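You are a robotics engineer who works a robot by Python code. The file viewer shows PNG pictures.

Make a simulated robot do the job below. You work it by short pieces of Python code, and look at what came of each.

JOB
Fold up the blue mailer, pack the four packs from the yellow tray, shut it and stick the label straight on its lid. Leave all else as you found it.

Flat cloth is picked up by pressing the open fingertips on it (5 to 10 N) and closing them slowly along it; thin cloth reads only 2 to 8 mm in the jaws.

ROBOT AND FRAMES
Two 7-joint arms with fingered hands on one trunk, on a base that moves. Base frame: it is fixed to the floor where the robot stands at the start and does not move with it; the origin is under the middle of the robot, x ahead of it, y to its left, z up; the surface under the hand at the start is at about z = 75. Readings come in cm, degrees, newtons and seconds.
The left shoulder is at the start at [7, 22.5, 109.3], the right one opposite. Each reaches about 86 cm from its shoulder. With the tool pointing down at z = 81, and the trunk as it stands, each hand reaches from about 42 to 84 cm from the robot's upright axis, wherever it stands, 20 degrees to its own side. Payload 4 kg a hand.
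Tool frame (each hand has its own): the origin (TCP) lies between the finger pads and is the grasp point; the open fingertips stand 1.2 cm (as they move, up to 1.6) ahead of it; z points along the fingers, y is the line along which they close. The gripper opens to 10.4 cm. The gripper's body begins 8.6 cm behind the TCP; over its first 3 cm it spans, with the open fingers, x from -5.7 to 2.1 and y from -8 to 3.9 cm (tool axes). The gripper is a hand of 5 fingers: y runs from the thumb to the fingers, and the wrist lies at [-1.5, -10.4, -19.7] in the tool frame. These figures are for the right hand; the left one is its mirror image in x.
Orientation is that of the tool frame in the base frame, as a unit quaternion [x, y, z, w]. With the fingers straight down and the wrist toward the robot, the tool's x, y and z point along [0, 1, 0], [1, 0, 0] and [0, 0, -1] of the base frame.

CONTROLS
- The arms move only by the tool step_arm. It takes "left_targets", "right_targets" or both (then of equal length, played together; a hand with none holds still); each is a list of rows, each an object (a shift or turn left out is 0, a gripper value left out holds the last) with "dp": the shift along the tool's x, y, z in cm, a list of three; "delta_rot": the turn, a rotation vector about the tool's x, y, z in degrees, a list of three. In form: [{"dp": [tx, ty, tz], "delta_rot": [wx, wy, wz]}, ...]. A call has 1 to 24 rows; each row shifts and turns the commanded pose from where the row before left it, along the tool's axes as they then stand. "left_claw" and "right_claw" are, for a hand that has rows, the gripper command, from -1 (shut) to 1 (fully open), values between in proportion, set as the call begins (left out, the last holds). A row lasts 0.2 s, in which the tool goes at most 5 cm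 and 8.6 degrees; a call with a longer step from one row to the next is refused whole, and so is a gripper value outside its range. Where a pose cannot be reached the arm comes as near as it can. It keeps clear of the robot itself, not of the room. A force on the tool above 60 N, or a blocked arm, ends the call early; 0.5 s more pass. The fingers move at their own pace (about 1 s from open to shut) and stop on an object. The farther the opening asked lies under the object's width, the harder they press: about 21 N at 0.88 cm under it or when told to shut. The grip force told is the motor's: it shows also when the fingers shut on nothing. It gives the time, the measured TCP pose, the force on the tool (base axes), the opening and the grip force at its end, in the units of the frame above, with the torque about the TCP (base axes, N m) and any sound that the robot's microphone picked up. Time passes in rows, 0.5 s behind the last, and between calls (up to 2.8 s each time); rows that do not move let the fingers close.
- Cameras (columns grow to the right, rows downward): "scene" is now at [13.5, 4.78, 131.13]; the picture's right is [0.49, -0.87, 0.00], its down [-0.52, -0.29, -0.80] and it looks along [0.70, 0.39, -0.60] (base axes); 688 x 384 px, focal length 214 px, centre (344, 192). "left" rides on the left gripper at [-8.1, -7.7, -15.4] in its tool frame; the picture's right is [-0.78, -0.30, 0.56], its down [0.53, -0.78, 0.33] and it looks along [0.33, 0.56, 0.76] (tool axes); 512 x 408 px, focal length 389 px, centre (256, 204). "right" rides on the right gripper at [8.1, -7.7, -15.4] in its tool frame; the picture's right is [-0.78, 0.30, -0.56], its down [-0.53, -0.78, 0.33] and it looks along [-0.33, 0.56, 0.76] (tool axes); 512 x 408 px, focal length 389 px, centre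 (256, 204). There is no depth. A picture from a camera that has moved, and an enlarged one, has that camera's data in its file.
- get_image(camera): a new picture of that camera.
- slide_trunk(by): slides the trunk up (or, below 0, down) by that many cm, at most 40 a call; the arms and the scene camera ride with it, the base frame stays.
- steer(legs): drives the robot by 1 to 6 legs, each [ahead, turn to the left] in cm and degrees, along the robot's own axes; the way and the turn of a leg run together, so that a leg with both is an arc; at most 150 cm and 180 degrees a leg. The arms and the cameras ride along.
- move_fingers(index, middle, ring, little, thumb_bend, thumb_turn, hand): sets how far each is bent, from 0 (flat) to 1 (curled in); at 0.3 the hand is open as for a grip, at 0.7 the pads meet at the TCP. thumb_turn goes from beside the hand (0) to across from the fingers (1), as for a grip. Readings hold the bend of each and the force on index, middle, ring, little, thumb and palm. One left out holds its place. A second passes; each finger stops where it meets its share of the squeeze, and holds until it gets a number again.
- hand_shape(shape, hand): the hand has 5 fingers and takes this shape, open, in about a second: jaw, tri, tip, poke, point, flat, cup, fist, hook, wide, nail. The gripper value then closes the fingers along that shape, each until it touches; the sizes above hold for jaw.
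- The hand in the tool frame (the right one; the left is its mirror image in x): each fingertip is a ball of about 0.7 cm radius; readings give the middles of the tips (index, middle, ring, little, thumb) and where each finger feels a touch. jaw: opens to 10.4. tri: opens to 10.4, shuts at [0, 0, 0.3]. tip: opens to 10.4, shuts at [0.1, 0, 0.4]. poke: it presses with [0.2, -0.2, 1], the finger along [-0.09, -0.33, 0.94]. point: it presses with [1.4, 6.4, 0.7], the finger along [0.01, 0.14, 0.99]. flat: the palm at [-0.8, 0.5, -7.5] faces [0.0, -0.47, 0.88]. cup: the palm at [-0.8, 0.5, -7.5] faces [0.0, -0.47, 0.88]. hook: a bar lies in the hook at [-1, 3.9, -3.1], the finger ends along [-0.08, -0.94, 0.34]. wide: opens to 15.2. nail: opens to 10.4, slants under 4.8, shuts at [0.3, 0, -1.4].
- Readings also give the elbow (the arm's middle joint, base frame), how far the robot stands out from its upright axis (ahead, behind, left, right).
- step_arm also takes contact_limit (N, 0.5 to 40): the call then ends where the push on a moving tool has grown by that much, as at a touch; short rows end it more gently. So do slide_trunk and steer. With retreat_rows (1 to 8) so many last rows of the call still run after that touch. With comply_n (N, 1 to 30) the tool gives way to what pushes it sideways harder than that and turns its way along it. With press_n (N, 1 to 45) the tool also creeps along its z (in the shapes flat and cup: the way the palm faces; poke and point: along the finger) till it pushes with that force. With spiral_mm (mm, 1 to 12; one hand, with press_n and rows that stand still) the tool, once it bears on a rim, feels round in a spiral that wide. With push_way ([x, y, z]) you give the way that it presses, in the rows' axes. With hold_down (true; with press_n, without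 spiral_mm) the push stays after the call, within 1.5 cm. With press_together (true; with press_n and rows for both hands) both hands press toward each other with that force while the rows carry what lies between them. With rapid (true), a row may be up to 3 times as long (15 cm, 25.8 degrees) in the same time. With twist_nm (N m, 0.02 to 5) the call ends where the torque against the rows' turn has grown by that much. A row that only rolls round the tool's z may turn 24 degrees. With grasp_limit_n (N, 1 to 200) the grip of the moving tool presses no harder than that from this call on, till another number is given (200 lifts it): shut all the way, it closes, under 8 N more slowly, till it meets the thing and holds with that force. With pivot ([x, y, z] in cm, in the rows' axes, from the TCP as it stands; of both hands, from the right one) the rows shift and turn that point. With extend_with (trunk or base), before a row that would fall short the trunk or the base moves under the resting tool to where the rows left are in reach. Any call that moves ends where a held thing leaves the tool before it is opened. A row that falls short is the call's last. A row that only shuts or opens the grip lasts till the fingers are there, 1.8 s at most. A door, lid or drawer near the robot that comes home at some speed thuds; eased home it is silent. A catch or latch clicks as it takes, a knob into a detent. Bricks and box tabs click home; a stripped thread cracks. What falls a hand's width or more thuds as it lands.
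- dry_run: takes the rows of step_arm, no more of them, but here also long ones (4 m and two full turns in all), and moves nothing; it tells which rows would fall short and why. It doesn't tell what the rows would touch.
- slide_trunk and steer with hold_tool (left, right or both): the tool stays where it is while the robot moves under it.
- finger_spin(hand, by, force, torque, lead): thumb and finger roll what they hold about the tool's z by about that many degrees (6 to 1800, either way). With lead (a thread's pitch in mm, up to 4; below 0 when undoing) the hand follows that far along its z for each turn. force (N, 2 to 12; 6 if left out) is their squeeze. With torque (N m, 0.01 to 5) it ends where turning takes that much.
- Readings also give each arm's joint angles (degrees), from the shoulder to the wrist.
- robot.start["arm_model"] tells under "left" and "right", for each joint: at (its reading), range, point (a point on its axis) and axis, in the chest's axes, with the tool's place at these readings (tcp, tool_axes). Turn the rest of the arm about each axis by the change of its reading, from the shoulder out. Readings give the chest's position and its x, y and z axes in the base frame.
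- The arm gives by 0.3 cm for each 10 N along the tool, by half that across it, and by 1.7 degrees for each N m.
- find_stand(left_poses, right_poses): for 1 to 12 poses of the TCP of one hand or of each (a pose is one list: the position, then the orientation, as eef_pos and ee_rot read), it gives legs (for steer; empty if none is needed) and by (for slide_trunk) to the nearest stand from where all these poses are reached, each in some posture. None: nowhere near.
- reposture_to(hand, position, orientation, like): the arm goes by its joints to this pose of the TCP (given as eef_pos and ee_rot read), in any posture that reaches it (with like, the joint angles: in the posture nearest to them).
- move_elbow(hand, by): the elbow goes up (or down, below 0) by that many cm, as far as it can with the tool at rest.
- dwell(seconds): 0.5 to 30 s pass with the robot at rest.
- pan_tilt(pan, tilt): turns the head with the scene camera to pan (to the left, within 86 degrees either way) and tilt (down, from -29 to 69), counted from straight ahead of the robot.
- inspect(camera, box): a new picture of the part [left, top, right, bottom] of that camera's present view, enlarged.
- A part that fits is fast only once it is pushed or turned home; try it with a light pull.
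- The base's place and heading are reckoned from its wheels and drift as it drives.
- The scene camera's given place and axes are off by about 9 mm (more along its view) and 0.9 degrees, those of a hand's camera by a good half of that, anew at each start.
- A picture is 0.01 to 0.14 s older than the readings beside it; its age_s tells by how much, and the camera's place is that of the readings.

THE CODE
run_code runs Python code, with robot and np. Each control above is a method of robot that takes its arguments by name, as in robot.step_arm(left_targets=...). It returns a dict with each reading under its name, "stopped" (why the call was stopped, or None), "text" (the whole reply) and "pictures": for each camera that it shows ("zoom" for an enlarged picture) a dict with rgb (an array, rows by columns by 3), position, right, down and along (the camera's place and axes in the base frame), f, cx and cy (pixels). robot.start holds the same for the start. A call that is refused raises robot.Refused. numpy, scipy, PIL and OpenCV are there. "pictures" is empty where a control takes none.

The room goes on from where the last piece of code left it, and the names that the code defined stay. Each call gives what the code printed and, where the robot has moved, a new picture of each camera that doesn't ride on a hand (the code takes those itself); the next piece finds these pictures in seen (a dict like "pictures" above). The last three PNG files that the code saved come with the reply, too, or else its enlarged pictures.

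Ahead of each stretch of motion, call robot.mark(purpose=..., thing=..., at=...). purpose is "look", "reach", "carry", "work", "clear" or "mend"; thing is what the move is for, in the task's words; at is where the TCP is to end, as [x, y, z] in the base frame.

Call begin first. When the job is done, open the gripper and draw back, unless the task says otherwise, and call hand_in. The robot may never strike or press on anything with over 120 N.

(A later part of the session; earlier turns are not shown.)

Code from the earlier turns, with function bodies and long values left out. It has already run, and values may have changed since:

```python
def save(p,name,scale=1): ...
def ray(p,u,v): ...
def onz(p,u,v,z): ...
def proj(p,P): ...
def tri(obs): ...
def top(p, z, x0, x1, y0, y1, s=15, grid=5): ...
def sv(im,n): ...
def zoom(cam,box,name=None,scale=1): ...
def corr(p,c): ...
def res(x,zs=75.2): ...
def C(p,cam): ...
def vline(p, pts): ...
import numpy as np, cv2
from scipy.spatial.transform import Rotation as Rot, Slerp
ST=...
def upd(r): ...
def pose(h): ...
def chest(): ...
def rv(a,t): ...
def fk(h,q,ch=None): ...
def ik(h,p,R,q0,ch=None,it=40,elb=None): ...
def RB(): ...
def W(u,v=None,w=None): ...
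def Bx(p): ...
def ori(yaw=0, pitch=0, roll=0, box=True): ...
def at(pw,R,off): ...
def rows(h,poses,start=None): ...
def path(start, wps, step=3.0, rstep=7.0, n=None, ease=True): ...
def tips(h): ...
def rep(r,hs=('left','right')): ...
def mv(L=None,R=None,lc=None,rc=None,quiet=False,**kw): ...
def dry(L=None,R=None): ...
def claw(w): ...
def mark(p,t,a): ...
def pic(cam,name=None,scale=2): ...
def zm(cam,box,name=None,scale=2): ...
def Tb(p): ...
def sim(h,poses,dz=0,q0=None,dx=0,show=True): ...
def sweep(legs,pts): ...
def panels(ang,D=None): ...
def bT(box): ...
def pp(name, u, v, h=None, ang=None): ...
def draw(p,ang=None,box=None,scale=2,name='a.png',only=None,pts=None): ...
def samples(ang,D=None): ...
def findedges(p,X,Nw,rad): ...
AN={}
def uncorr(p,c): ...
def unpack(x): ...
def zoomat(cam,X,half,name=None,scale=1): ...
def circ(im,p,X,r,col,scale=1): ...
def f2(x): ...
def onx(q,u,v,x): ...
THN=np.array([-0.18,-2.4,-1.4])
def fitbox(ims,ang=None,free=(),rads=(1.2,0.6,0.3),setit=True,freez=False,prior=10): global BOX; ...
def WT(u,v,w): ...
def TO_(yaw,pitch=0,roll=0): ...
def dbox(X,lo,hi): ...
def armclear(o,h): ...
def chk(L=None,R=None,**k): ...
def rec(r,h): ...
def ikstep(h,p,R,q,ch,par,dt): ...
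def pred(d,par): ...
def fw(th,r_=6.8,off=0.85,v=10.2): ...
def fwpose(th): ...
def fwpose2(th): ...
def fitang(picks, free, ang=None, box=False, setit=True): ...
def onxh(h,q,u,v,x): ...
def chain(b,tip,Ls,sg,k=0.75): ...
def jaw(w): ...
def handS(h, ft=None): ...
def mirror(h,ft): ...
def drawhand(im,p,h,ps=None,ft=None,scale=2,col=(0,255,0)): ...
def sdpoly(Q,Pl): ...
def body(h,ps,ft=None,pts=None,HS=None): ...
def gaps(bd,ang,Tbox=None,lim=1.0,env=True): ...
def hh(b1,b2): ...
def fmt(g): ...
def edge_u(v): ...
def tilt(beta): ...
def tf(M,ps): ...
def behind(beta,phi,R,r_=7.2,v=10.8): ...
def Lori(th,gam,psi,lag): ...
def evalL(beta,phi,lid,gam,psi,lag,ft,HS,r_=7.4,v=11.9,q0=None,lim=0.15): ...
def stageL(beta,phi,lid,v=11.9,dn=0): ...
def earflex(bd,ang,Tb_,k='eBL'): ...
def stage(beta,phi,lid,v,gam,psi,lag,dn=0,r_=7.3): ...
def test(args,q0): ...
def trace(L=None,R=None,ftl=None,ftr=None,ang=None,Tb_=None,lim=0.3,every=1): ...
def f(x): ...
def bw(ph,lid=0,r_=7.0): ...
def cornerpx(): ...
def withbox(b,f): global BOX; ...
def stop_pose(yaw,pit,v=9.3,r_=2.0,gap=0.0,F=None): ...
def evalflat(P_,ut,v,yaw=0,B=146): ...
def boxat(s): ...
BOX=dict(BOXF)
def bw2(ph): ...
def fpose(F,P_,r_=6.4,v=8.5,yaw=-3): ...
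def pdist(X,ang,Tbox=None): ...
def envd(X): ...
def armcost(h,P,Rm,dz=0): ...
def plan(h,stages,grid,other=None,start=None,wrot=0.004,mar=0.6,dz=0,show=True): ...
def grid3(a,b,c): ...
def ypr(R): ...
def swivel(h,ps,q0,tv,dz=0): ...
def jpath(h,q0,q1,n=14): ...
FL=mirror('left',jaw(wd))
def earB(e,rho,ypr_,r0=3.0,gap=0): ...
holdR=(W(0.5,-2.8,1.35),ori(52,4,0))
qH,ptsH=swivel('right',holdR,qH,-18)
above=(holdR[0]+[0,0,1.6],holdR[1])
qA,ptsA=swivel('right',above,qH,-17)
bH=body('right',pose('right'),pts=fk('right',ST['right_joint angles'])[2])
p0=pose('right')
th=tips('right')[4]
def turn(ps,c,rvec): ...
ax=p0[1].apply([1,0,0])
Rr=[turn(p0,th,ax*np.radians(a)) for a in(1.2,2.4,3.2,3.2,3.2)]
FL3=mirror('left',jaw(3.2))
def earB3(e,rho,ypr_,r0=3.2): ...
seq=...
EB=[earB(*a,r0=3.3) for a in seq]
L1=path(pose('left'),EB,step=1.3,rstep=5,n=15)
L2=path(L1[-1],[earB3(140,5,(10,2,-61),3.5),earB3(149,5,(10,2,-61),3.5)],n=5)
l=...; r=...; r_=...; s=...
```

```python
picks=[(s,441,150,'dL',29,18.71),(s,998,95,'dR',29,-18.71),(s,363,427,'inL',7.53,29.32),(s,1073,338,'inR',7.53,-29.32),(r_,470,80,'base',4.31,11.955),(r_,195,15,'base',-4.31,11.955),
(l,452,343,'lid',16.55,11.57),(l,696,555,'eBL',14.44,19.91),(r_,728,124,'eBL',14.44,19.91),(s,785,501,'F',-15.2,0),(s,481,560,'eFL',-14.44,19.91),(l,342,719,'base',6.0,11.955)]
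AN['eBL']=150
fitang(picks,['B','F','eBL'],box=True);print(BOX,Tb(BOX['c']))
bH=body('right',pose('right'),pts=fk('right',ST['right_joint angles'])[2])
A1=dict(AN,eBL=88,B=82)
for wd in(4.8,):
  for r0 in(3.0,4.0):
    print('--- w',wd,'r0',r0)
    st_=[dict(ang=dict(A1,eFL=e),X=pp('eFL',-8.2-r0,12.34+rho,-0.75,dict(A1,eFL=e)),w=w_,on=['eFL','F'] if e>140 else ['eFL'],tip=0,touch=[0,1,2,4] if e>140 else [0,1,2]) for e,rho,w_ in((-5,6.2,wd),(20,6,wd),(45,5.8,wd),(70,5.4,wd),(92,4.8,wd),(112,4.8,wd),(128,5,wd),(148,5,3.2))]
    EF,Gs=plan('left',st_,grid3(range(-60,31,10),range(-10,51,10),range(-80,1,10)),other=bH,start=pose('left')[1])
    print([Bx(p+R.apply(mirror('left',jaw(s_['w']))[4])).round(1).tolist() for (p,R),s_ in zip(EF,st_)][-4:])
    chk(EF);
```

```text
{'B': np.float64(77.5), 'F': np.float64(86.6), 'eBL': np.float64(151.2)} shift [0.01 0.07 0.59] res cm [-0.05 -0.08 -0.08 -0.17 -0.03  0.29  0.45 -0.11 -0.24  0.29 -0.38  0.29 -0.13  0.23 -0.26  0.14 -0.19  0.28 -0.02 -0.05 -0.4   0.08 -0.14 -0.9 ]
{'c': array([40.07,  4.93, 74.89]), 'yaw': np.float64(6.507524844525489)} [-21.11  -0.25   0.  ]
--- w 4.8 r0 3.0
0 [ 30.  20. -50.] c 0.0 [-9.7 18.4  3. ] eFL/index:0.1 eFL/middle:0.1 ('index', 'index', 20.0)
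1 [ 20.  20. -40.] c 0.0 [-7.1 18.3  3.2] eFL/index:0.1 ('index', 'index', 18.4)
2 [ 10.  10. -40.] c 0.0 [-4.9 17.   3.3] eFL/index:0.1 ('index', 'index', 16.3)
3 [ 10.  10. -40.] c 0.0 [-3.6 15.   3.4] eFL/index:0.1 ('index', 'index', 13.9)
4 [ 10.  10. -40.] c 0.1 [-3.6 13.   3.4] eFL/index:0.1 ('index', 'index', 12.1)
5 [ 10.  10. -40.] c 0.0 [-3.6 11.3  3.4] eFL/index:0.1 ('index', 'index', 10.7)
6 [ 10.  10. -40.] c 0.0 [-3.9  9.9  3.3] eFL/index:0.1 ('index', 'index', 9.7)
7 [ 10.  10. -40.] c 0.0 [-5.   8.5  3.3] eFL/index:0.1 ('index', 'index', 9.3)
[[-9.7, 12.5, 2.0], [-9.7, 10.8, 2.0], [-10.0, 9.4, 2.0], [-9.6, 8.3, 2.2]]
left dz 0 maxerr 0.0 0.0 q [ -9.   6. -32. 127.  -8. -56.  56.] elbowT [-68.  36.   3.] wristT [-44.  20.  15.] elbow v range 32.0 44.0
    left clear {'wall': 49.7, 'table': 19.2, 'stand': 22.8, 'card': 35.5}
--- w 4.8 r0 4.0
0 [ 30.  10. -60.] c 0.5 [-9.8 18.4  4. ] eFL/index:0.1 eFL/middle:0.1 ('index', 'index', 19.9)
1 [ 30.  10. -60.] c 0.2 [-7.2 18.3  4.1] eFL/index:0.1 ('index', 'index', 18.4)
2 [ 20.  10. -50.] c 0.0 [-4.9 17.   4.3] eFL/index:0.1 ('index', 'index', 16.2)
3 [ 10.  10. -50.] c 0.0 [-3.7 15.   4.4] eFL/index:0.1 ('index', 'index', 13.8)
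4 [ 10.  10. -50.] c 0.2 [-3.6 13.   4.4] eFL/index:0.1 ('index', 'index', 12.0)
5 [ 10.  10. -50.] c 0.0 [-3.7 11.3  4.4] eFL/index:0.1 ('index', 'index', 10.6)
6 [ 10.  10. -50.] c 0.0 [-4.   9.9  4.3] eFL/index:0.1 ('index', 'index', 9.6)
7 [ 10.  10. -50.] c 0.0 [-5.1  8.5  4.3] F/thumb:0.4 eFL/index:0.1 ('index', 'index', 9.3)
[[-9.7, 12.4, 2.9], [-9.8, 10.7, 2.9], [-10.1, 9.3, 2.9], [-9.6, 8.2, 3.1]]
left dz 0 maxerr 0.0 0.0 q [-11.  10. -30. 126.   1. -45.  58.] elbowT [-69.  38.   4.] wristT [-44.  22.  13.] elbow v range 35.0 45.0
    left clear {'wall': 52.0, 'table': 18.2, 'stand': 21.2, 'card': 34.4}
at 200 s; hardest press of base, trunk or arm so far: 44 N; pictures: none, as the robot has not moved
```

```python
AN.update(eBL=88,B=82)
wd=5.4;FL=mirror('left',jaw(wd));FL3=mirror('left',jaw(3.0))
def earF(e,rho,ypr_,r0=3.4,gap=0,ft=None): 
    return at(W(pp('eFL',-8.2-r0,12.34+rho,-0.75-gap,dict(AN,eFL=e))),ori(*ypr_),(FL if ft is None else ft)[0])
pre=earF(-5.5,6.1,(22,14,-46),gap=1.0)
pl=pose('left')
LW=path(pl,[(W(6.9,12.8,4.9),ori(9,3,-58)),(W(5.6,16.5,5.3),ori(10,5,-55)),(W(-2.5,21.3,5.0),ori(14,8,-51)),at(W(-7.3,22.0,4.6),ori(19,12,-48),FL[0]),at(W(-10.4,21.2,3.9),ori(21,13,-47),FL[0]),pre],step=2.6,n=17)
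trace(LW,None,ftl=FL,lim=0.6,ang=lambda i:dict(AN,eBL=max(88,140-18*i)));chk(LW);
if dry(LW):
    mark('reach','blue mailer: front left ear',LW[-1][0])
    r=mv(LW,lc=claw(wd))
    s=zm('scene',[220,85,460,265]);l=pic('left');r_=pic('right')
    draw(s,name='a.png');draw(l,name='b.png');draw(r_,name='c.png');
```

```text
left dz 0 maxerr 0.0 0.0 q [-38.   8. -20. 137. -14. -33.  57.] elbowT [-83.  37.   9.] wristT [-54.  26.  12.] elbow v range 37.0 48.0
   0  L: eBL/thumb:0.4 R: base/index:0.5 base/middle:0.5 base/thumb:0.5
   1  L: eBL/thumb:0.2 R: base/index:0.5 base/middle:0.5 base/thumb:0.5
   2  R: base/index:0.5 base/middle:0.5 base/thumb:0.5
   3  R: base/index:0.5 base/middle:0.5 base/thumb:0.5
   4  R: base/index:0.5 base/middle:0.5 base/thumb:0.5
   5  R: base/index:0.5 base/middle:0.5 base/thumb:0.5
   6  R: base/index:0.5 base/middle:0.5 base/thumb:0.5
   7  R: base/index:0.5 base/middle:0.5 base/thumb:0.5
   8  R: base/index:0.5 base/middle:0.5 base/thumb:0.5
   9  L: eFL/thumb:0.5 R: base/index:0.5 base/middle:0.5 base/thumb:0.5
   10  L: eFL/thumb:-0.2 R: base/index:0.5 base/middle:0.5 base/thumb:0.5
   11  R: base/index:0.5 base/middle:0.5 base/thumb:0.5
   12  R: base/index:0.5 base/middle:0.5 base/thumb:0.5
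   13  R: base/index:0.5 base/middle:0.5 base/thumb:0.5
   14  R: base/index:0.5 base/middle:0.5 base/thumb:0.5
   15  R: base/index:0.5 base/middle:0.5 base/thumb:0.5
   16  R: base/index:0.5 base/middle:0.5 base/thumb:0.5
left dz 0 maxerr 0.0 0.0 q [-38.   8. -20. 137. -14. -33.  57.] elbowT [-83.  37.   9.] wristT [-54.  26.  12.] elbow v range 37.0 48.0
    left clear {'wall': 55.5, 'table': 8.3, 'stand': 11.9, 'card': 20.9}
dry: every row is in reach
clock: 204.5 | right_still pressing with: 22 | right_touch: [-, [-0.6, 2.84, 1.2], -, -, [0.44, -3.34, 1.16]] | left joints allow a turn about the tool's z of: [320.0, -20.0] | hardest press of base, trunk or arm so far: 44 N | stops so far: 1  
  left box [-14.29  17.85   2.31] F [-0.4  0.3 -0.1] M [-0.03, -0.04, 0.01] w 5.41 ff [0.0, 0.0, 0.0, 0.0, 0.1, 0.0] elb [-24.43, 37.47, 84.16] q [-36.9, 9.8, -21.2, 136.8, -16.8, -33.0, 61.7]
at 204 s; hardest press of base, trunk or arm so far: 44 N; pictures: scene, a.png, b.png, c.png
```

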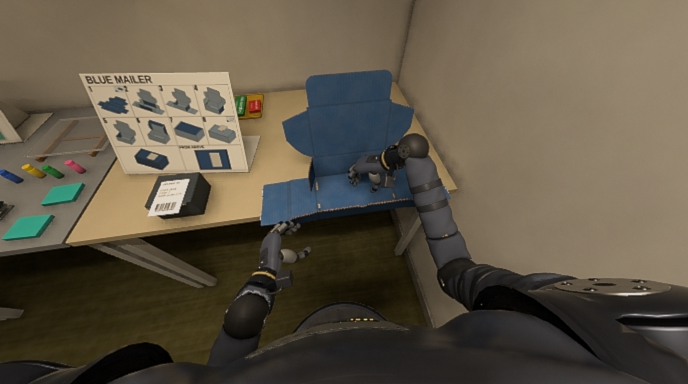

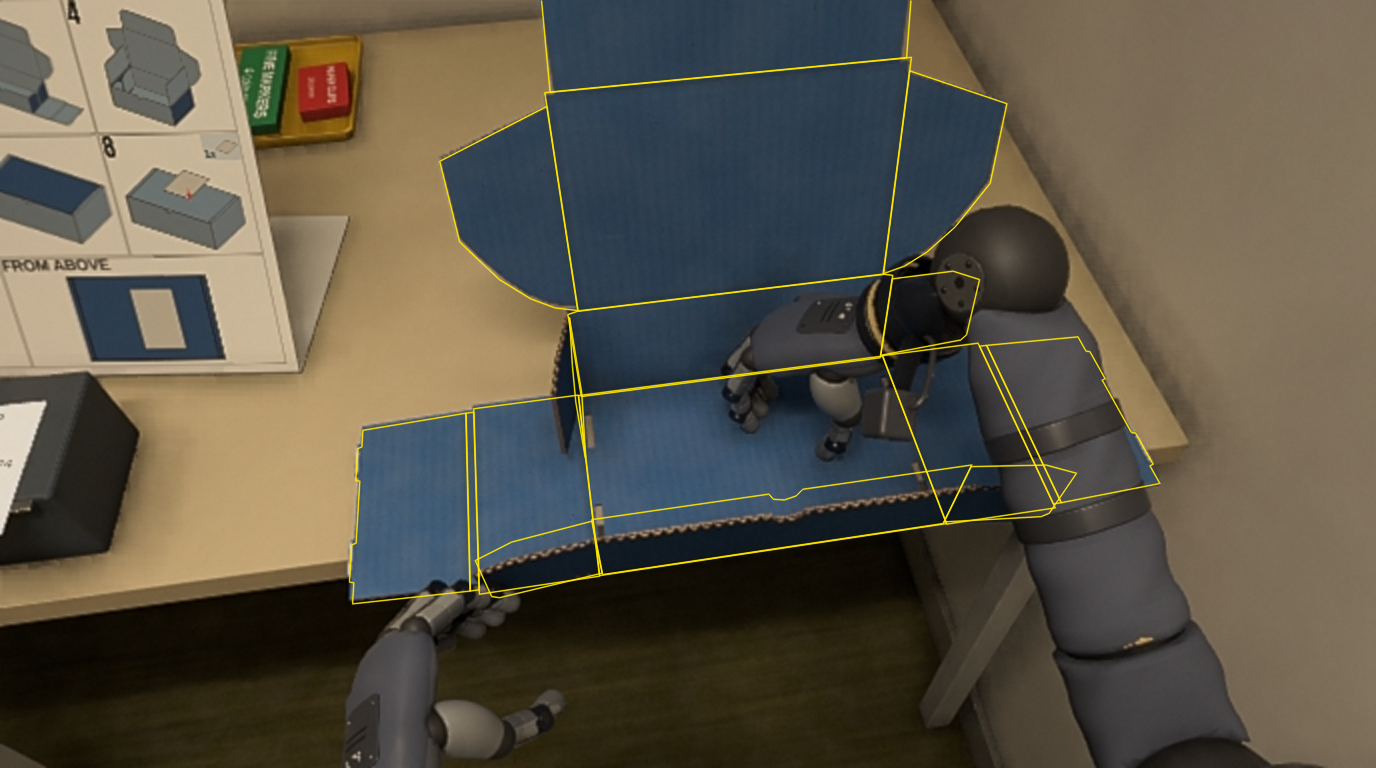

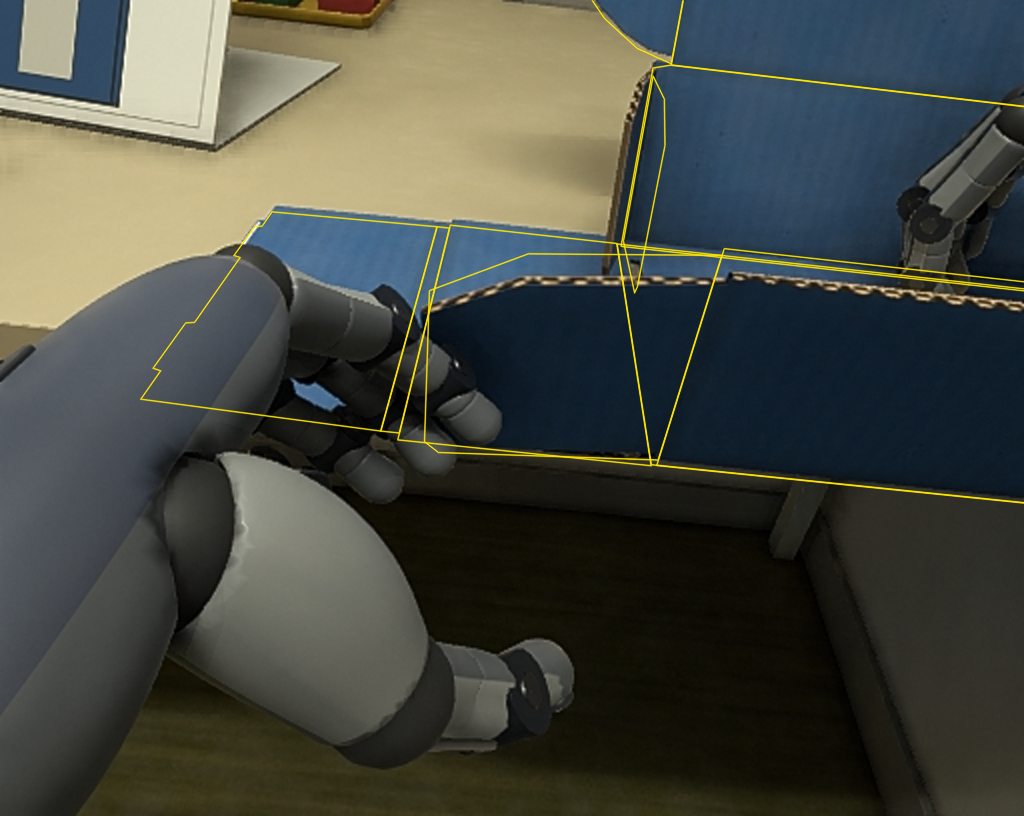

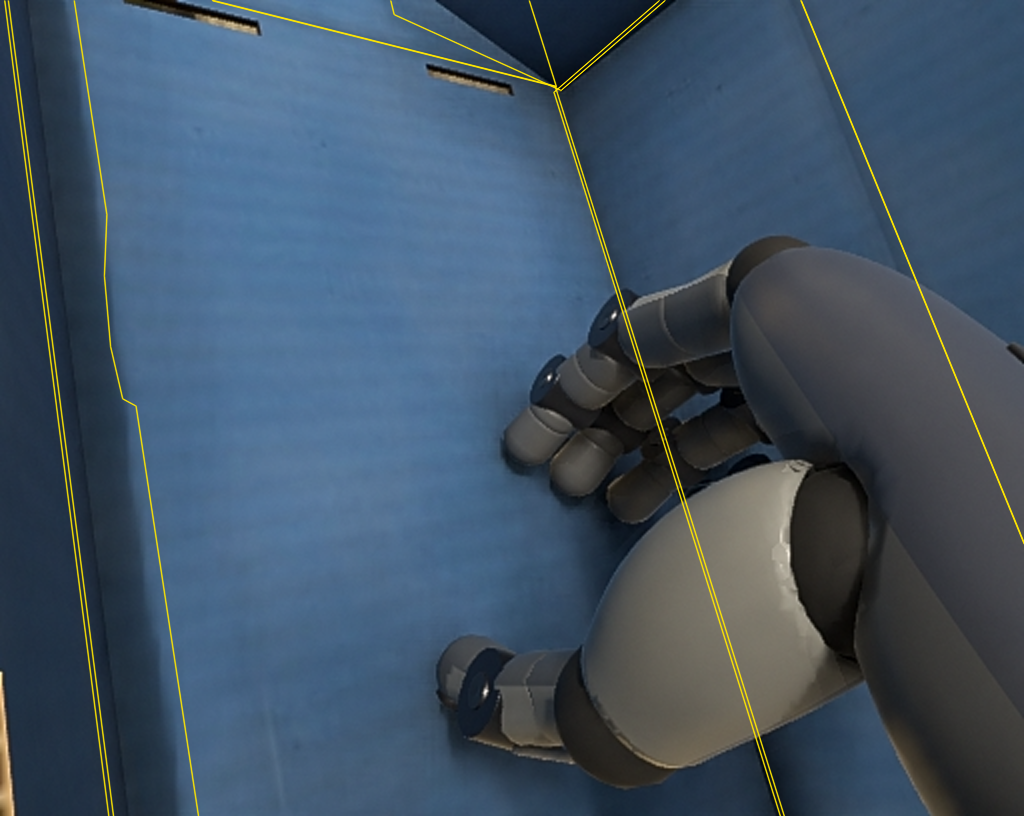

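```python
picks=[(s,440,156,'dL',29,18.71),(s,352,601,'inL',-7.53,29.32),(s,363,427,'inL',7.53,29.32),(l,275,207,'inL',7.53,29.32),(r_,470,80,'base',4.31,11.955),(r_,195,15,'base',-4.31,11.955),
(l,671,63,'lid',16.55,11.57),(l,626,122,'eBL',14.44,19.91),(s,553,392,'eBL',14.44,19.91),(s,785,520,'F',-15.2,0),(s,481,573,'eFL',-14.44,19.91),(l,731,274,'F',-16.22,12.34),(l,429,308,'eFL',-14.44,19.91)]
fitang(picks,['B','F','eBL','eFL'],box=True);print(BOX,Tb(BOX['c']))
Fnow=AN['F'];AN['F']=88
seq=[(5,6.1,(20,13,-46)),(25,6.0,(16,12,-45)),(48,5.7,(12,10,-44)),(72,5.2,(10,10,-43)),(93,4.7,(10,10,-43)),(112,4.8,(10,10,-43)),(130,5,(10,9,-43))]
EF=[earF(*a) for a in seq];FL2=mirror('left',jaw(2.3))
fin=[earF(145,5,(8,8,-44),ft=FL2),earF(160,5,(6,6,-45),ft=FL2)]
for e,ps,ft in [(a[0],p_,FL) for a,p_ in zip(seq,EF)]+[(145,fin[0],FL2),(160,fin[1],FL2)]:
    b=body('left',ps,ft);print(e,Bx(ps[0]).round(1),Bx(ps[0]+ps[1].apply(ft))[[4,0,2]].round(1).tolist(),fmt(gaps(b,dict(AN,eFL=e),lim=0.8)),hh(b,bH))
```

```text
{'B': np.float64(79.3), 'F': np.float64(75.9), 'eBL': np.float64(77.2), 'eFL': np.float64(-3.5)} shift [ 0.19  0.02 -0.17] res cm [ 0.08 -0.33  0.06 -0.02  0.06  0.09 -0.03  0.22  0.1   0.09 -0.03  0.04 -0.08 -0.   -0.03  0.19  0.01  0.16  0.18 -0.21 -0.35 -0.04 -0.02  0.18 -0.13  0.11]
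{'c': array([40.26,  4.96, 74.89]), 'yaw': np.float64(6.340335691164066)} [-20.91  -0.25   0.  ]
5 [-12.1  18.2   2.8] [[-15.0, 16.7, 1.6], [-8.6, 18.5, 3.5], [-9.0, 21.2, 1.4]] eFL/index:0.1 eFL/middle:0.3 SL/ring:0.8 ('index', 'index', 19.2)
25 [-10.   18.1   2.9] [[-13.0, 16.8, 1.8], [-6.5, 18.1, 3.5], [-6.8, 20.8, 1.5]] eFL/index:0.1 eFL/middle:0.7 SL/ring:0.6 spL/ring:0.6 inL/little:0.7 inL/ring:0.7 ('index', 'index', 17.9)
48 [-8.1 17.   3.1] [[-11.3, 15.9, 2.1], [-4.6, 16.8, 3.6], [-4.8, 19.5, 1.6]] eFL/index:0.1 SL/ring:0.7 ('index', 'index', 15.8)
72 [-7.1 15.1  3.1] [[-10.3, 14.1, 2.1], [-3.6, 14.7, 3.6], [-3.7, 17.5, 1.7]] eFL/index:0.1 ('index', 'index', 13.6)
93 [-7.1 13.2  3.2] [[-10.3, 12.3, 2.1], [-3.6, 12.9, 3.6], [-3.7, 15.7, 1.7]] eFL/index:0.1 ('index', 'index', 11.9)
112 [-7.1 11.6  3.2] [[-10.2, 10.7, 2.1], [-3.6, 11.3, 3.6], [-3.6, 14.1, 1.7]] eFL/index:0.1 ('index', 'index', 10.5)
130 [-7.5 10.1  3.2] [[-10.7, 9.1, 2.2], [-4.0, 9.8, 3.6], [-4.1, 12.5, 1.6]] base/ring:0.8 eFL/index:0.1 SL/ring:0.8 ('index', 'index', 9.4)
145 [-6.7  9.3  3.4] [[-8.5, 8.7, 2.8], [-4.8, 8.7, 3.6], [-4.8, 11.5, 1.6]] base/ring:0.7 F/thumb:-0.7 eFL/index:0.1 eFL/middle:0.7 ('index', 'index', 9.1)
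160 [-7.8  8.6  3.4] [[-9.5, 8.0, 2.8], [-5.8, 7.9, 3.6], [-5.8, 10.6, 1.5]] base/little:0.7 base/ring:0.6 F/thumb:0.4 eFL/index:0.1 eFL/middle:0.4 SL/little:0.7 ('index', 'index', 9.3)
at 204 s; hardest press of base, trunk or arm so far: 44 N; pictures: none, as the robot has not moved
```

```python
fin=(fin[1][0]+RB().apply([0.25,0,0.1]),fin[1][1])
L1=path(pose('left'),EF,step=1.3,rstep=5,n=15)
L2=path(L1[-1],[fin],n=4)
if dry(L1+L2):
    mark('work','blue mailer: fold the front left ear in',L2[-1][0])
    r=mv(L1)
    if not r['stopped']: r=mv(L2+[L2[-1]]*5,lc=claw(2.3))
    an=dict(AN,eFL=160,F=90)
    s=zm('scene',[220,85,460,265]);l=pic('left')
    draw(s,an,name='a.png');draw(l,an,name='b.png');
```

```text
dry: every row is in reach
clock: 207.9 | left_touch: [[-0.94, 2.91, 0.62], -, -, -, -] | right_still pressing with: 22 | right_touch: [-, [-0.74, 2.81, 1.25], -, -, [0.43, -3.35, 1.24]] | left joints allow a turn about the tool's z of: [330.0, -30.0] | hardest press of base, trunk or arm so far: 44 N | stops so far: 1  
  left box [-7.19 10.12  3.27] F [-0.1  0.2 -0.1] M [0.01, 0.01, 0.04] w 5.37 ff [0.8, 0.0, 0.1, 0.0, 0.0, 0.0] elb [-8.47, 40.64, 78.94] q [-6.5, 13.6, -33.5, 127.3, -4.5, -54.2, 63.5]
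clock: 210.2 | left_mean force: [-1.79, 0.02, 0.15] | left_touch: [[-0.68, 0.98, 0.36], -, -, -, [0.01, -0.4, 0.2]] | right_mean force: [-1.0, -0.36, 22.12] | right_still pressing with: 22 | right_touch: [-, -, -, -, [0.44, -3.37, 1.18]] | left joints allow a turn about the tool's z of: [330.0, -40.0] | hardest press of base, trunk or arm so far: 44 N | stops so far: 1  
  left box [-7.88  8.53  3.36] F [-2.2  0.  -0.1] M [0.01, 0.03, -0.03] w 1.82 ff [0.8, 0.1, 0.1, 0.1, 2.8, 0.0] elb [-6.55, 41.49, 78.82] q [-3.4, 14.8, -34.3, 126.3, 3.6, -55.0, 62.3]
at 211 s; hardest press of base, trunk or arm so far: 44 N; pictures: scene, a.png, b.png
```

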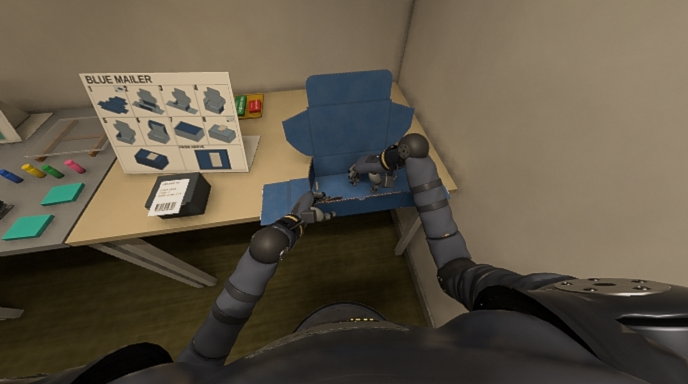

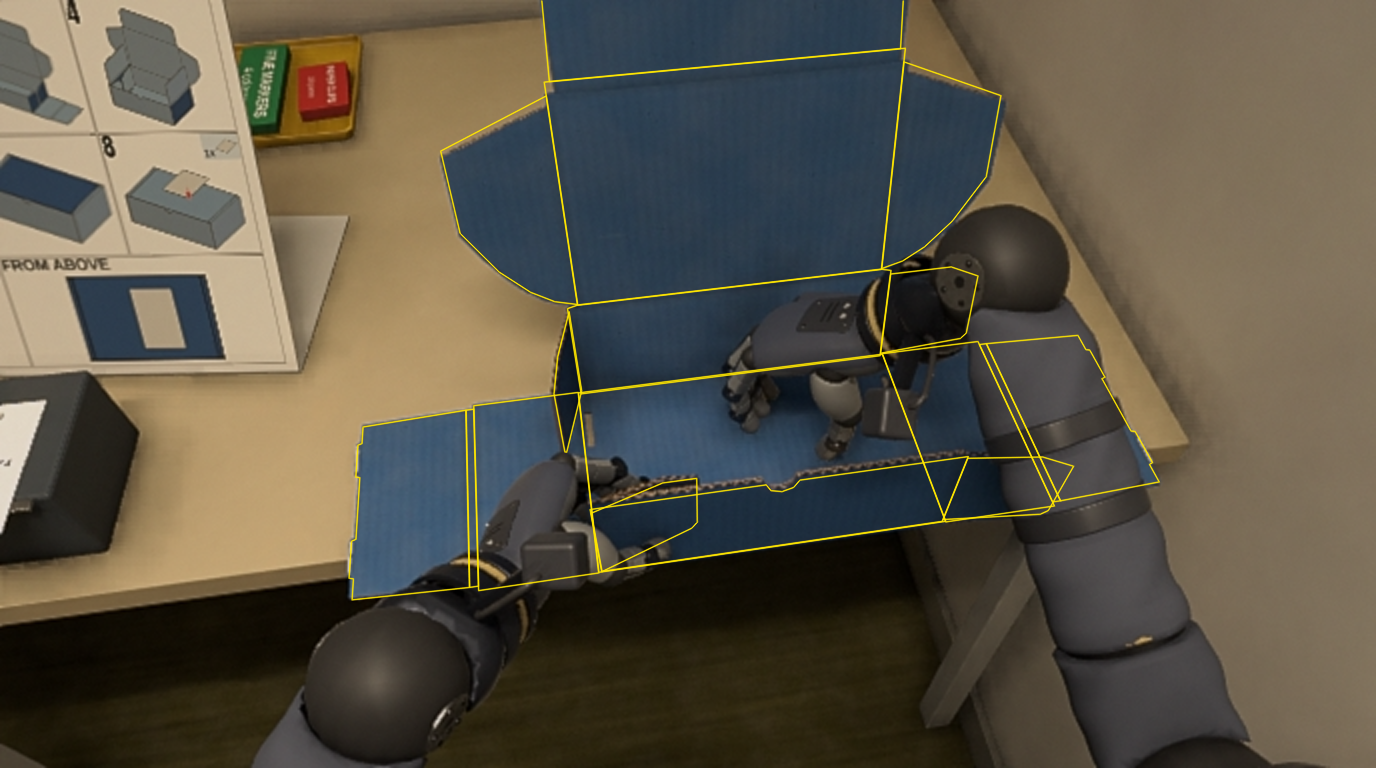

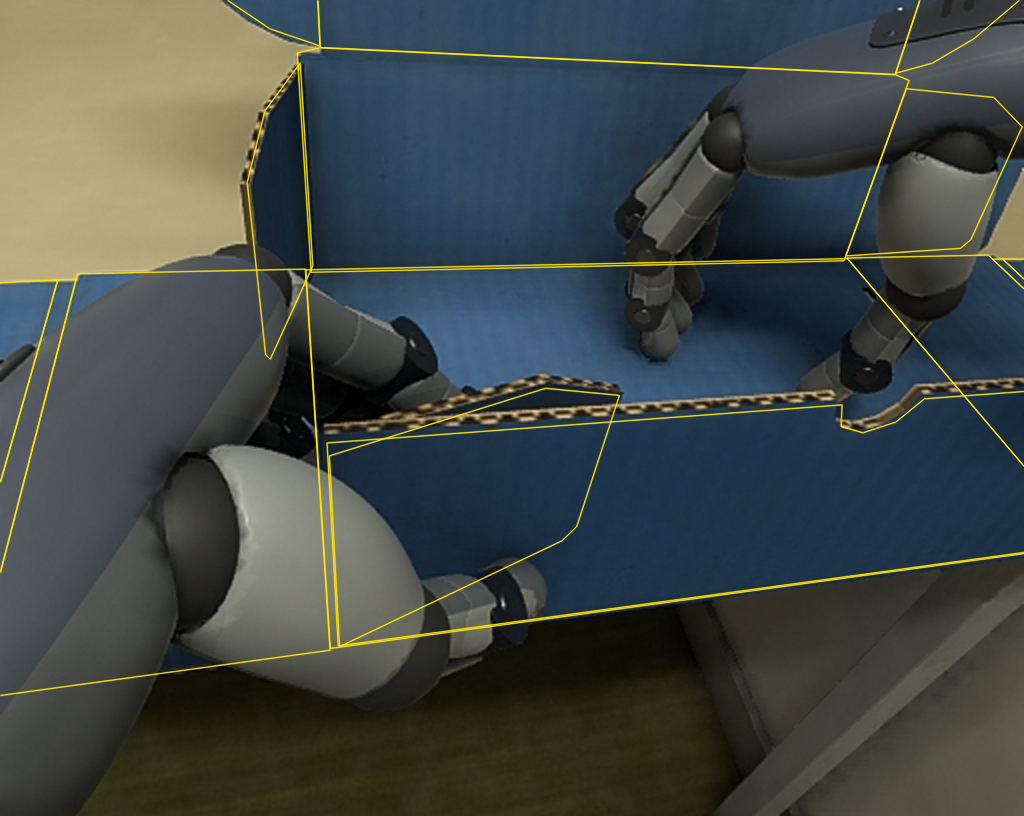

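```python
src='''
def two(A,B,ft,z0,iA=4,iB=0):
    dt=ft[iB]-ft[iA];R=Rot.align_vectors([np.array(B)-A,z0],[dt,[0,0,1]],weights=[np.inf,1])[0];R=RB()*R
    return at(W(A),R,ft[iA])
def onpanel(name,u,A,span,h,ang,lo,hi):
    vs=np.linspace(lo,hi,200);X=np.array([pp(name,u,lo,h,ang),pp(name,u,hi,h,ang)]);X=X[0]+(X[1]-X[0])*((vs-lo)/(hi-lo))[:,None]
    i=np.argmin(abs(np.linalg.norm(X-A,axis=1)-span));return X[i],vs[i]
def clear(h,Ps,ft=None,ang=None,allow=(),lim=0.3,other=None,show=True):
    o=sim(h,Ps,show=False);ok=True
    for i,ps in enumerate(Ps):
        f=ft(i) if callable(ft) else ft;an=ang(i) if callable(ang) else (ang or AN);b=body(h,ps,f,pts=o[i][3])
        g=[x for x in gaps(b,an,lim=lim) if not(x[0] in('WALL','STAND','CARD') and x[2]>1.0) and not any(a==x[0] or a==x[0]+'/'+x[1] for a in allow)]
        c=hh(b,other) if other is not None else (0,0,9)
        if g or c[2]<1.5 or o[i][1]>0.3:
            ok=False
            if show: print('  row',i,fmt(g),c if c[2]<1.5 else '','err %.1f'%o[i][1] if o[i][1]>0.3 else '')
    return ok
def other(h): return body(h,pose(h),pts=fk(h,ST[h+'_joint angles'])[2])
'''
open('lib5.py','a').write(src);exec(src)
AN.update(F=78,eFL=93,B=80,eBL=77)
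print('edge',edge_u(19),edge_u(27))
wd=5.6;FL=mirror('left',jaw(wd));span=np.linalg.norm(FL[0]-FL[4])
def twist(psi,dn=0,yaw=0,ut=-5.9,ui=-5.7,vt=18.9,up=0,lift=0):
    an=dict(AN,spL=psi);A=np.array([ut,vt,0.16+0.12+0.82+lift]);B,v_=onpanel('inL',ui,A,span,-0.72-up,an,22,30)
    z0=Rot.from_euler('ZY',[yaw,dn],degrees=True).apply([1,0,0]);return two(A,B,FL,z0),v_-21.42
TW=[]
for psi,dn,yaw,ui in((0,8,0,-5.7),(20,12,0,-5.5),(40,16,0,-5.0),(60,20,-3,-4.3),(80,24,-6,-3.6),(100,26,-10,-3.2),(120,26,-14,-3.2)):
    ps,r__=twist(psi,dn,yaw,ui=ui);TW.append(ps);b=body('left',ps,FL)
    print(psi,'r %.1f'%r__,Bx(ps[0]).round(1),ypr(ps[1]),fmt(gaps(b,dict(AN,spL=psi),lim=0.6)))
pre=twist(0,8,0,up=0.45,lift=0.35)[0];out=(pre[0]-RB().apply([4.2,0,0]),pre[1])
LW=path(pose('left'),[(W(-7.4,12.5,3.6),ori(9,10,-45)),(W(-8.0,17,3.8),ori(15,16,-50)),(W(-11.5,20.5,2.5),Slerp([0,1],Rot.concatenate([ori(15,16,-50),out[1]]))(0.6)),out])
print(len(LW),np.degrees((ori(15,16,-50).inv()*out[1]).magnitude()))
o=sim('left',LW+[pre]+path(pre,TW))
for x in o[::2]: print(x[0].round(0),Tb(x[3][3]).round(0),Tb(x[3][5]).round(0))
dry(LW+[pre]+path(pre,TW))
```

```text
edge -3.7454840826591784 -3.642445079127558
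0 r 4.3 [-6.5 22.2 -0. ] [ 90. -20. -82.] SL/thumb:0.2 inL/index:-0.1
20 r 4.6 [-6.4 22.4  0.9] [ 89.  -5. -78.] SL/thumb:0.2 inL/index:-0.3
40 r 5.0 [-6.1 22.3  2. ] [ 85.  12. -73.] SL/thumb:0.2 inL/index:-0.4
60 r 5.5 [-5.8 21.9  3. ] [ 77.  29. -68.] SL/thumb:0.2 inL/index:-0.4
80 r 6.1 [-5.4 21.1  3.9] [ 64.  47. -60.] SL/thumb:0.2 inL/index:0.0
100 r 6.8 [-5.1 20.   4.4] [ 38.  62. -42.] SL/thumb:0.2 inL/index:0.0
120 r 7.5 [-5.  18.6  4.6] [-17.  66.   2.] SL/thumb:0.2 spL/thumb:0.3 inL/index:0.0 inL/thumb:-0.2
18 92.04094383019587
left dz 0 maxerr 4.2 23.2 q [-17.  22. -34. 114.  67.  30. -62.] elbowT [-71.  45.   6.] wristT [-47.  25.   3.] elbow v range 20.0 45.0
[ -5.  16. -33. 127.   3. -53.  62.] [-65.  41.   4.] [-43.  23.  15.]
[-13.  22. -27. 130.   1. -42.  65.] [-69.  45.   6.] [-45.  27.  13.]
[-25.  16. -20. 130.  -8. -29.  69.] [-76.  41.   7.] [-48.  28.  11.]
[-34.   2. -15. 130. -15. -20.  73.] [-81.  34.   8.] [-51.  26.   9.]
[-42. -12. -12. 127. -20. -11.  76.] [-84.  26.  11.] [-53.  24.   8.]
[-47. -23. -10. 124. -23.  -2.  80.] [-85.  20.  14.] [-55.  22.   6.]
[-49. -23.  -7. 121. -12.   5.  71.] [-86.  20.  15.] [-57.  22.   4.]
[-49. -23.  -6. 118.  14.  10.  51.] [-86.  20.  15.] [-57.  22.   2.]
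[-41. -23. -19. 113.  75.  36.   8.] [-83.  20.  12.] [-53.  15.   4.]
[-27. -18. -24. 108.  91.  52.   1.] [-77.  22.   8.] [-47.  13.   6.]
[-23. -13. -28. 106.  89.  60.   0.] [-75.  25.   6.] [-47.  12.   5.]
[-22. -10. -31. 106.  86.  64. -10.] [-75.  27.   6.] [-47.  12.   4.]
[-21.  -8. -32. 106.  82.  65. -20.] [-74.  28.   5.] [-47.  12.   4.]
[-21.  -5. -33. 106.  77.  64. -29.] [-74.  29.   5.] [-48.  13.   4.]
[-20.  -2. -34. 106.  73.  61. -37.] [-74.  31.   5.] [-48.  14.   3.]
[-20.   2. -34. 107.  70.  57. -44.] [-74.  34.   5.] [-48.  16.   2.]
[-19.   8. -35. 108.  67.  51. -48.] [-73.  37.   5.] [-49.  18.   2.]
[-18.  14. -36. 110.  66.  45. -53.] [-73.  40.   5.] [-48.  21.   2.]
[-17.  20. -35. 113.  66.  36. -59.] [-72.  43.   6.] [-48.  24.   2.]
[-17.  22. -34. 114.  67.  30. -62.] [-71.  45.   6.] [-47.  25.   3.]
dry: left hand would fall short: row 10, 11, 12, 13, 14 (row 10: joint 7 at its end (1 is at the shoulder); short by 1.1 cm and 11.0 degrees; another posture of the arm reaches the last pose; with extend_with the robot looks for a place from which the rows are in reach)
at 211 s; hardest press of base, trunk or arm so far: 44 N; pictures: scene
```

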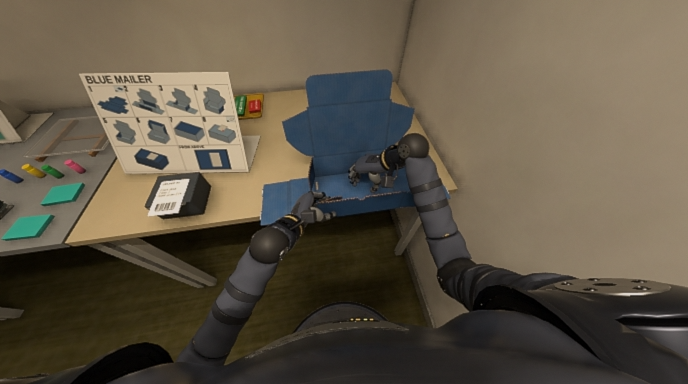

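```python
def fwd(al,dn,yaw):
    # tool z forward (yawed, dipped), y axis at angle al from +v toward +w
    a=np.radians(al);y=np.array([0,np.cos(a),np.sin(a)]);z=np.array([1.,0,0]);M=np.stack([np.cross(y,z),y,z],1)
    return RB()*Rot.from_euler('ZY',[yaw,dn],degrees=True)*Rot.from_matrix(M)
qs=np.array(ST['left_joint angles'])
for dz in(0,-8):
  for dn,yaw in((8,0),(8,-20),(25,0),(25,-20),(40,-20)):
    q=qs;row=[]
    for al in(140,110,80,60,40,20,0,-20):
        ps=(W(-6.5,22,1.0),fwd(al,dn,yaw))
        o=sim('left',path((fk('left',q)[0],Rot.from_matrix(fk('left',q)[1])),[ps]) if dz==0 else [ps]*4,q0=q,dz=dz,show=False);q=o[-1][0]
        row.append('%d:(%d,%d,%d)%s'%(al,q[4],q[5],q[6],'!' if o[-1][1]>0.3 else ''))
    print(dz,dn,yaw,' '.join(row),Tb(o[-1][3][3]).round(0))
print(THN)
```

```text
0 8 0 140:(-57,43,0) 110:(-28,48,-4) 80:(0,52,-6) 60:(19,55,-7) 40:(39,58,-7) 20:(57,61,-6) 0:(75,65,-4) -20:(92,68,-1) [-74.  26.   6.]
0 8 -20 140:(-48,48,8) 110:(-33,52,15) 80:(-21,49,25) 60:(-9,44,29) 40:(7,36,28) 20:(27,29,22) 0:(54,21,9) -20:(102,32,-17) [-80.  25.   8.]
0 25 0 140:(-80,12,39) 110:(-50,25,18) 80:(-11,27,-1) 60:(22,31,-19) 40:(53,42,-32) 20:(77,58,-35) 0:(93,71,-31) -20:(107,81,-24) [-71.  26.   5.]
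0 25 -20 140:(-42,17,21) 110:(-31,22,22) 80:(-21,21,26) 60:(-13,18,27) 40:(0,12,23) 20:(46,7,-14)! 0:(23,-7,8)! -20:(-58,-54,132) [-77.  25.   7.]
0 40 -20 140:(-19,-5,21) 110:(-21,-4,25) 80:(-21,-5,28) 60:(-21,-6,30) 40:(-37,-10,49)! 20:(-64,-37,95) 0:(-60,-60,109) -20:(-53,-78,120) [-72.  26.   5.]
-8 8 0 140:(-116,-27,81) 110:(-120,-49,104) 80:(-117,-64,122) 60:(-113,-70,132) 40:(-107,-75,142) 20:(-100,-78,150) 0:(-91,-79,158) -20:(-82,-77,164) [-72.  27.  -3.]
-8 8 -20 140:(-49,35,19) 110:(-35,38,22) 80:(-23,36,29) 60:(-10,30,29) 40:(6,24,24) 20:(36,18,7) 0:(89,28,-28) -20:(114,46,-34) [-79.  26.  -1.]
-8 25 0 140:(-57,-26,36) 110:(-93,-23,77) 80:(-102,-40,101) 60:(-102,-49,111) 40:(-100,-56,119) 20:(-92,-67,126) 0:(-82,-81,134) -20:(-71,-94,143) [-68.  26.  -4.]
-8 25 -20 140:(-35,3,26) 110:(-30,7,28) 80:(-24,6,31) 60:(-20,4,32) 40:(-16,0,33)! 20:(-67,-14,94)! 0:(-65,-52,116) -20:(-55,-72,124) [-73.  26.  -3.]
-8 40 -20 140:(-4,-14,17) 110:(-16,-19,29) 80:(-24,-23,35) 60:(-29,-24,39) 40:(-46,-32,60) 20:(-58,-54,84) 0:(-58,-76,99) -20:(-53,-95,112) [-67.  26.  -4.]
[-0.18 -2.4  -1.4 ]
at 211 s; hardest press of base, trunk or arm so far: 44 N; pictures: none, as the robot has not moved
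```

```python
wd=4.8;FL=mirror('left',jaw(wd));span=np.linalg.norm(FL[0]-FL[4]);FL6=mirror('left',jaw(5.9));span6=np.linalg.norm(FL6[0]-FL6[4])
def z0f(dn,yaw): return Rot.from_euler('ZY',[yaw,dn],degrees=True).apply([1,0,0])
def lift(S,al,dn,yaw,ui=-5.7,rb=13.2,gap=0.25,psi=6):
    an=dict(AN,SL=S,spL=psi*(S>0));return at(W(pp('inL',ui,12.55+rb,-0.72-gap,an)),fwd(al,dn,yaw),FL[0]),an
def tw(S,psi,rt,dn,yaw,ut=-6.0,side=1,ft=FL,gap=0,gi=0):
    an=dict(AN,SL=S,spL=min(psi,100),inL=max(psi-100,0));A=pp('SL',ut,12.55+rt,(0.16+0.85+gap) if side>0 else -0.85-gap,an);sp_=np.linalg.norm(ft[0]-ft[4]);z0=z0f(dn,yaw)
    best=None
    for ui in np.arange(-7,3,0.1):
        B,v_=onpanel('inL',ui,A,sp_,-0.72-gi,an,22.5,30);e=abs((B-A)@z0/sp_-0.02)+abs(np.linalg.norm(B-A)-sp_)
        if best is None or e<best[0]: best=(e,B,v_)
    return two(A,best[1],ft,z0),an,best[2]-20.81,best[1]
def show(tag,ps,an,ft,extra=''):
    b=body('left',ps,ft);T=Bx(ps[0]+ps[1].apply(ft));print(tag,'th',T[4].round(1),'ix',T[0].round(1),ypr(ps[1]),extra,fmt(gaps(b,an,lim=0.6)),hh(b,bH)[2])
bH=other('right')
P1=[]
for S,al,dn,yaw,ui in((0,42,20,-22,-5.6),(15,38,22,-24,-5.7),(30,36,24,-26,-5.8),(45,36,25,-26,-5.9),(58,40,25,-24,-5.9)):
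    ps,an=lift(S,al,dn,yaw,ui);P1.append(ps);show('lift %d'%S,ps,an,FL)
P2=[]
for psi,rt,dn,yaw in((6,7.0,22,-16),(30,6.8,24,-14),(55,6.4,27,-12),(80,6.0,30,-10),(102,5.7,32,-8)):
    ps,an,r__,B=tw(57,psi,rt,dn,yaw,gap=0.25 if psi<10 else 0);P2.append(ps);show('twist %d'%psi,ps,an,FL,'r %.1f'%r__)
P3=[]
for S,psi,rt,dn,yaw,ut in((57,100,6.3,33,-8,-9.5),(57,100,6.3,35,-8,-6.0),(70,88,6.3,45,-12,-5),(82,78,6.3,55,-20,-4),(91,74,6.2,62,-30,-3),(91,95,5.6,72,-40,-2.2),(91,120,4.9,82,-50,-1.8)):
    ps,an,r__,B=tw(S,psi,rt,dn,yaw,ut=ut,side=-1,ft=FL6);P3.append(ps);show('push %d %d'%(S,psi),ps,an,FL6,'r %.1f'%r__)
out=(P1[0][0]+RB().apply([-3.8,0,-0.5]),P1[0][1])
LW=path(pose('left'),[(W(-7.4,12.5,3.6),ori(9,10,-45)),(W(-8.2,17,3.8),ori(14,18,-50)),(W(-12.0,21.0,1.8),Slerp([0,1],Rot.concatenate([ori(14,18,-50),out[1]]))(0.7)),out])
allp=LW+path(out,P1)+path(P1[-1],P2)+path(P2[-1],P3)
o=sim('left',allp)
for x in o[::3]: print(x[0].round(0),Tb(x[3][3]).round(0),Tb(x[3][5]).round(0),round(x[1],1))
dry(allp)
```

```text
lift 0 th [-8.8 22.5 -5.3] ix [-5.6 25.7 -1. ] [ 51.  39. -64.]  inL/index:-0.8 inL/middle:-0.6 24.2
lift 15 th [-9.1 22.1 -0.9] ix [-5.7 25.5  3. ] [ 50.  35. -63.]  inL/index:-0.6 inL/middle:0.5 23.0
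lift 30 th [-9.5 20.9  2.5] ix [-5.8 24.3  6.3] [ 48.  32. -61.]  inL/index:-0.1 21.7
lift 45 th [-9.6 18.9  5.4] ix [-5.9 22.3  9.1] [ 47.  32. -60.]  inL/index:0.3 20.0
lift 58 th [-9.5 16.8  7.1] ix [-5.9 20.  11.1] [ 46.  36. -59.]  SL/thumb:0.4 inL/index:0.3 18.3
twist 6 th [-6.  15.4  6.6] ix [-3.1 19.6 10.2] [ 60.  31. -64.] r 4.0 SL/thumb:0.3 inL/index:0.0 13.5
twist 30 th [-6.  15.5  6.3] ix [-3.  18.1 11.1] [ 47.  47. -53.] r 4.2 SL/thumb:0.1 inL/index:0.0 13.6
twist 55 th [-6.  15.3  6. ] ix [-2.9 16.2 11.3] [ 26.  57. -34.] r 4.3 SL/thumb:-0.0 inL/index:0.0 14.4
twist 80 th [-6.  15.   5.6] ix [-2.9 14.  11. ] [-8. 60. -2.] r 4.9 SL/thumb:-0.2 inL/index:0.0 13.3
twist 102 th [-6.  14.9  5.4] ix [-3.4 11.5 10. ] [-46.  52.  31.] r 6.2 SL/thumb:-0.3 inL/index:0.0 11.0
push 57 100 th [-9.5 16.8  4.9] ix [-6.6 12.3  9.9] [-53.  47.  36.] r 5.5 inL/index:0.0 13.0
push 57 100 th [-6.  16.8  4.9] ix [-2.9 12.3  9.9] [-50.  46.  34.] r 5.5 SL/thumb:-0.0 spL/thumb:0.3 inL/index:0.0 11.6
push 70 88 th [-5.  15.6  5.7] ix [-1.  11.5 10.3] [-41.  41.  20.] r 4.6 SL/thumb:0.0 spL/thumb:0.0 inL/index:0.0 10.3
push 82 78 th [-4.  14.3  6.2] ix [ 1.  10.7 10.2] [-31.  35.   6.] r 3.5 SL/thumb:0.1 spL/thumb:0.6 inL/index:0.0 9.2
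push 91 74 th [-3.  13.4  6.3] ix [ 2.9 10.5  9.7] [-20.  28.  -5.] r 2.1 eFL/thumb:0.5 SL/middle:0.5 SL/thumb:0.1 spL/middle:0.3 inL/index:0.0 inL/middle:0.3 8.8
push 91 95 th [-2.2 13.4  5.7] ix [2.  8.1 8.7] [-46.  25.   1.] r 4.2 eFL/thumb:0.6 SL/thumb:0.1 inL/index:0.0 inL/middle:-0.1 inL/ring:0.2 6.2
push 91 120 th [-1.8 13.4  5. ] ix [-1.   6.1  5.7] [-79.   7.   4.] r 6.8 SL/thumb:0.1 inL/index:0.0 inL/middle:-0.1 inL/ring:0.2 3.7
left dz 0 maxerr 3.3 12.8 q [ 27.   5. -23. 103.  47. -90. -39.] elbowT [-48.  35.   8.] wristT [-25.  22.  24.] elbow v range 20.0 45.0
[ -5.  16. -33. 127.   3. -53.  62.] [-65.  41.   4.] [-43.  23.  15.] 0.0
[-20.  22. -23. 130.  -4. -30.  66.] [-73.  45.   7.] [-47.  29.  11.] 0.0
[-41.  -4. -12. 125. -28.  -0.  63.] [-84.  31.  10.] [-54.  26.   6.] 0.0
[-40. -19.   2. 108. -21.  28.  51.] [-83.  23.  11.] [-55.  25.  -3.] 0.0
[-33. -17.   1. 103. -12.  27.  43.] [-80.  24.   9.] [-51.  26.  -4.] 0.0
[-38. -17.  -6. 123. -10.   5.  41.] [-82.  24.  10.] [-52.  25.   6.] 0.0
[-41. -23. -14. 128. -16.   2.  33.] [-83.  20.  12.] [-52.  21.  10.] 0.4
[-38. -23. -13. 119.   8.  10.   4.] [-81.  20.  11.] [-51.  19.   6.] 3.3
[-33. -22. -17. 119.  29.  13. -27.] [-79.  20.  10.] [-49.  17.   8.] 0.0
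[-31. -16. -18. 121.  25.   6. -38.] [-79.  23.   8.] [-48.  19.   9.] 0.0
[-28. -10. -19. 123.  19.  -4. -44.] [-78.  27.   7.] [-48.  20.  10.] 0.0
[-25.  -5. -21. 125.  16. -12. -48.] [-76.  30.   6.] [-47.  21.  11.] 0.0
[-25.  -1. -20. 129.  16. -18. -48.] [-77.  32.   6.] [-47.  23.  12.] 0.0
[-14. -14. -15. 129.   9. -45. -36.] [-70.  25.   5.] [-42.  22.  17.] 0.0
[ -2. -14. -15. 125.   1. -63. -13.] [-64.  24.   4.] [-37.  21.  21.] 0.0
[  7.  -2. -15. 120.  23. -69. -22.] [-58.  31.   4.] [-34.  24.  21.] 0.0
[ 17.   3. -18. 113.  37. -80. -30.] [-53.  34.   5.] [-29.  24.  23.] 0.0
[ 26.   5. -23. 104.  46. -89. -38.] [-48.  35.   8.] [-25.  22.  24.] 0.0
dry: every row is in reach
at 211 s; hardest press of base, trunk or arm so far: 44 N; pictures: scene
```

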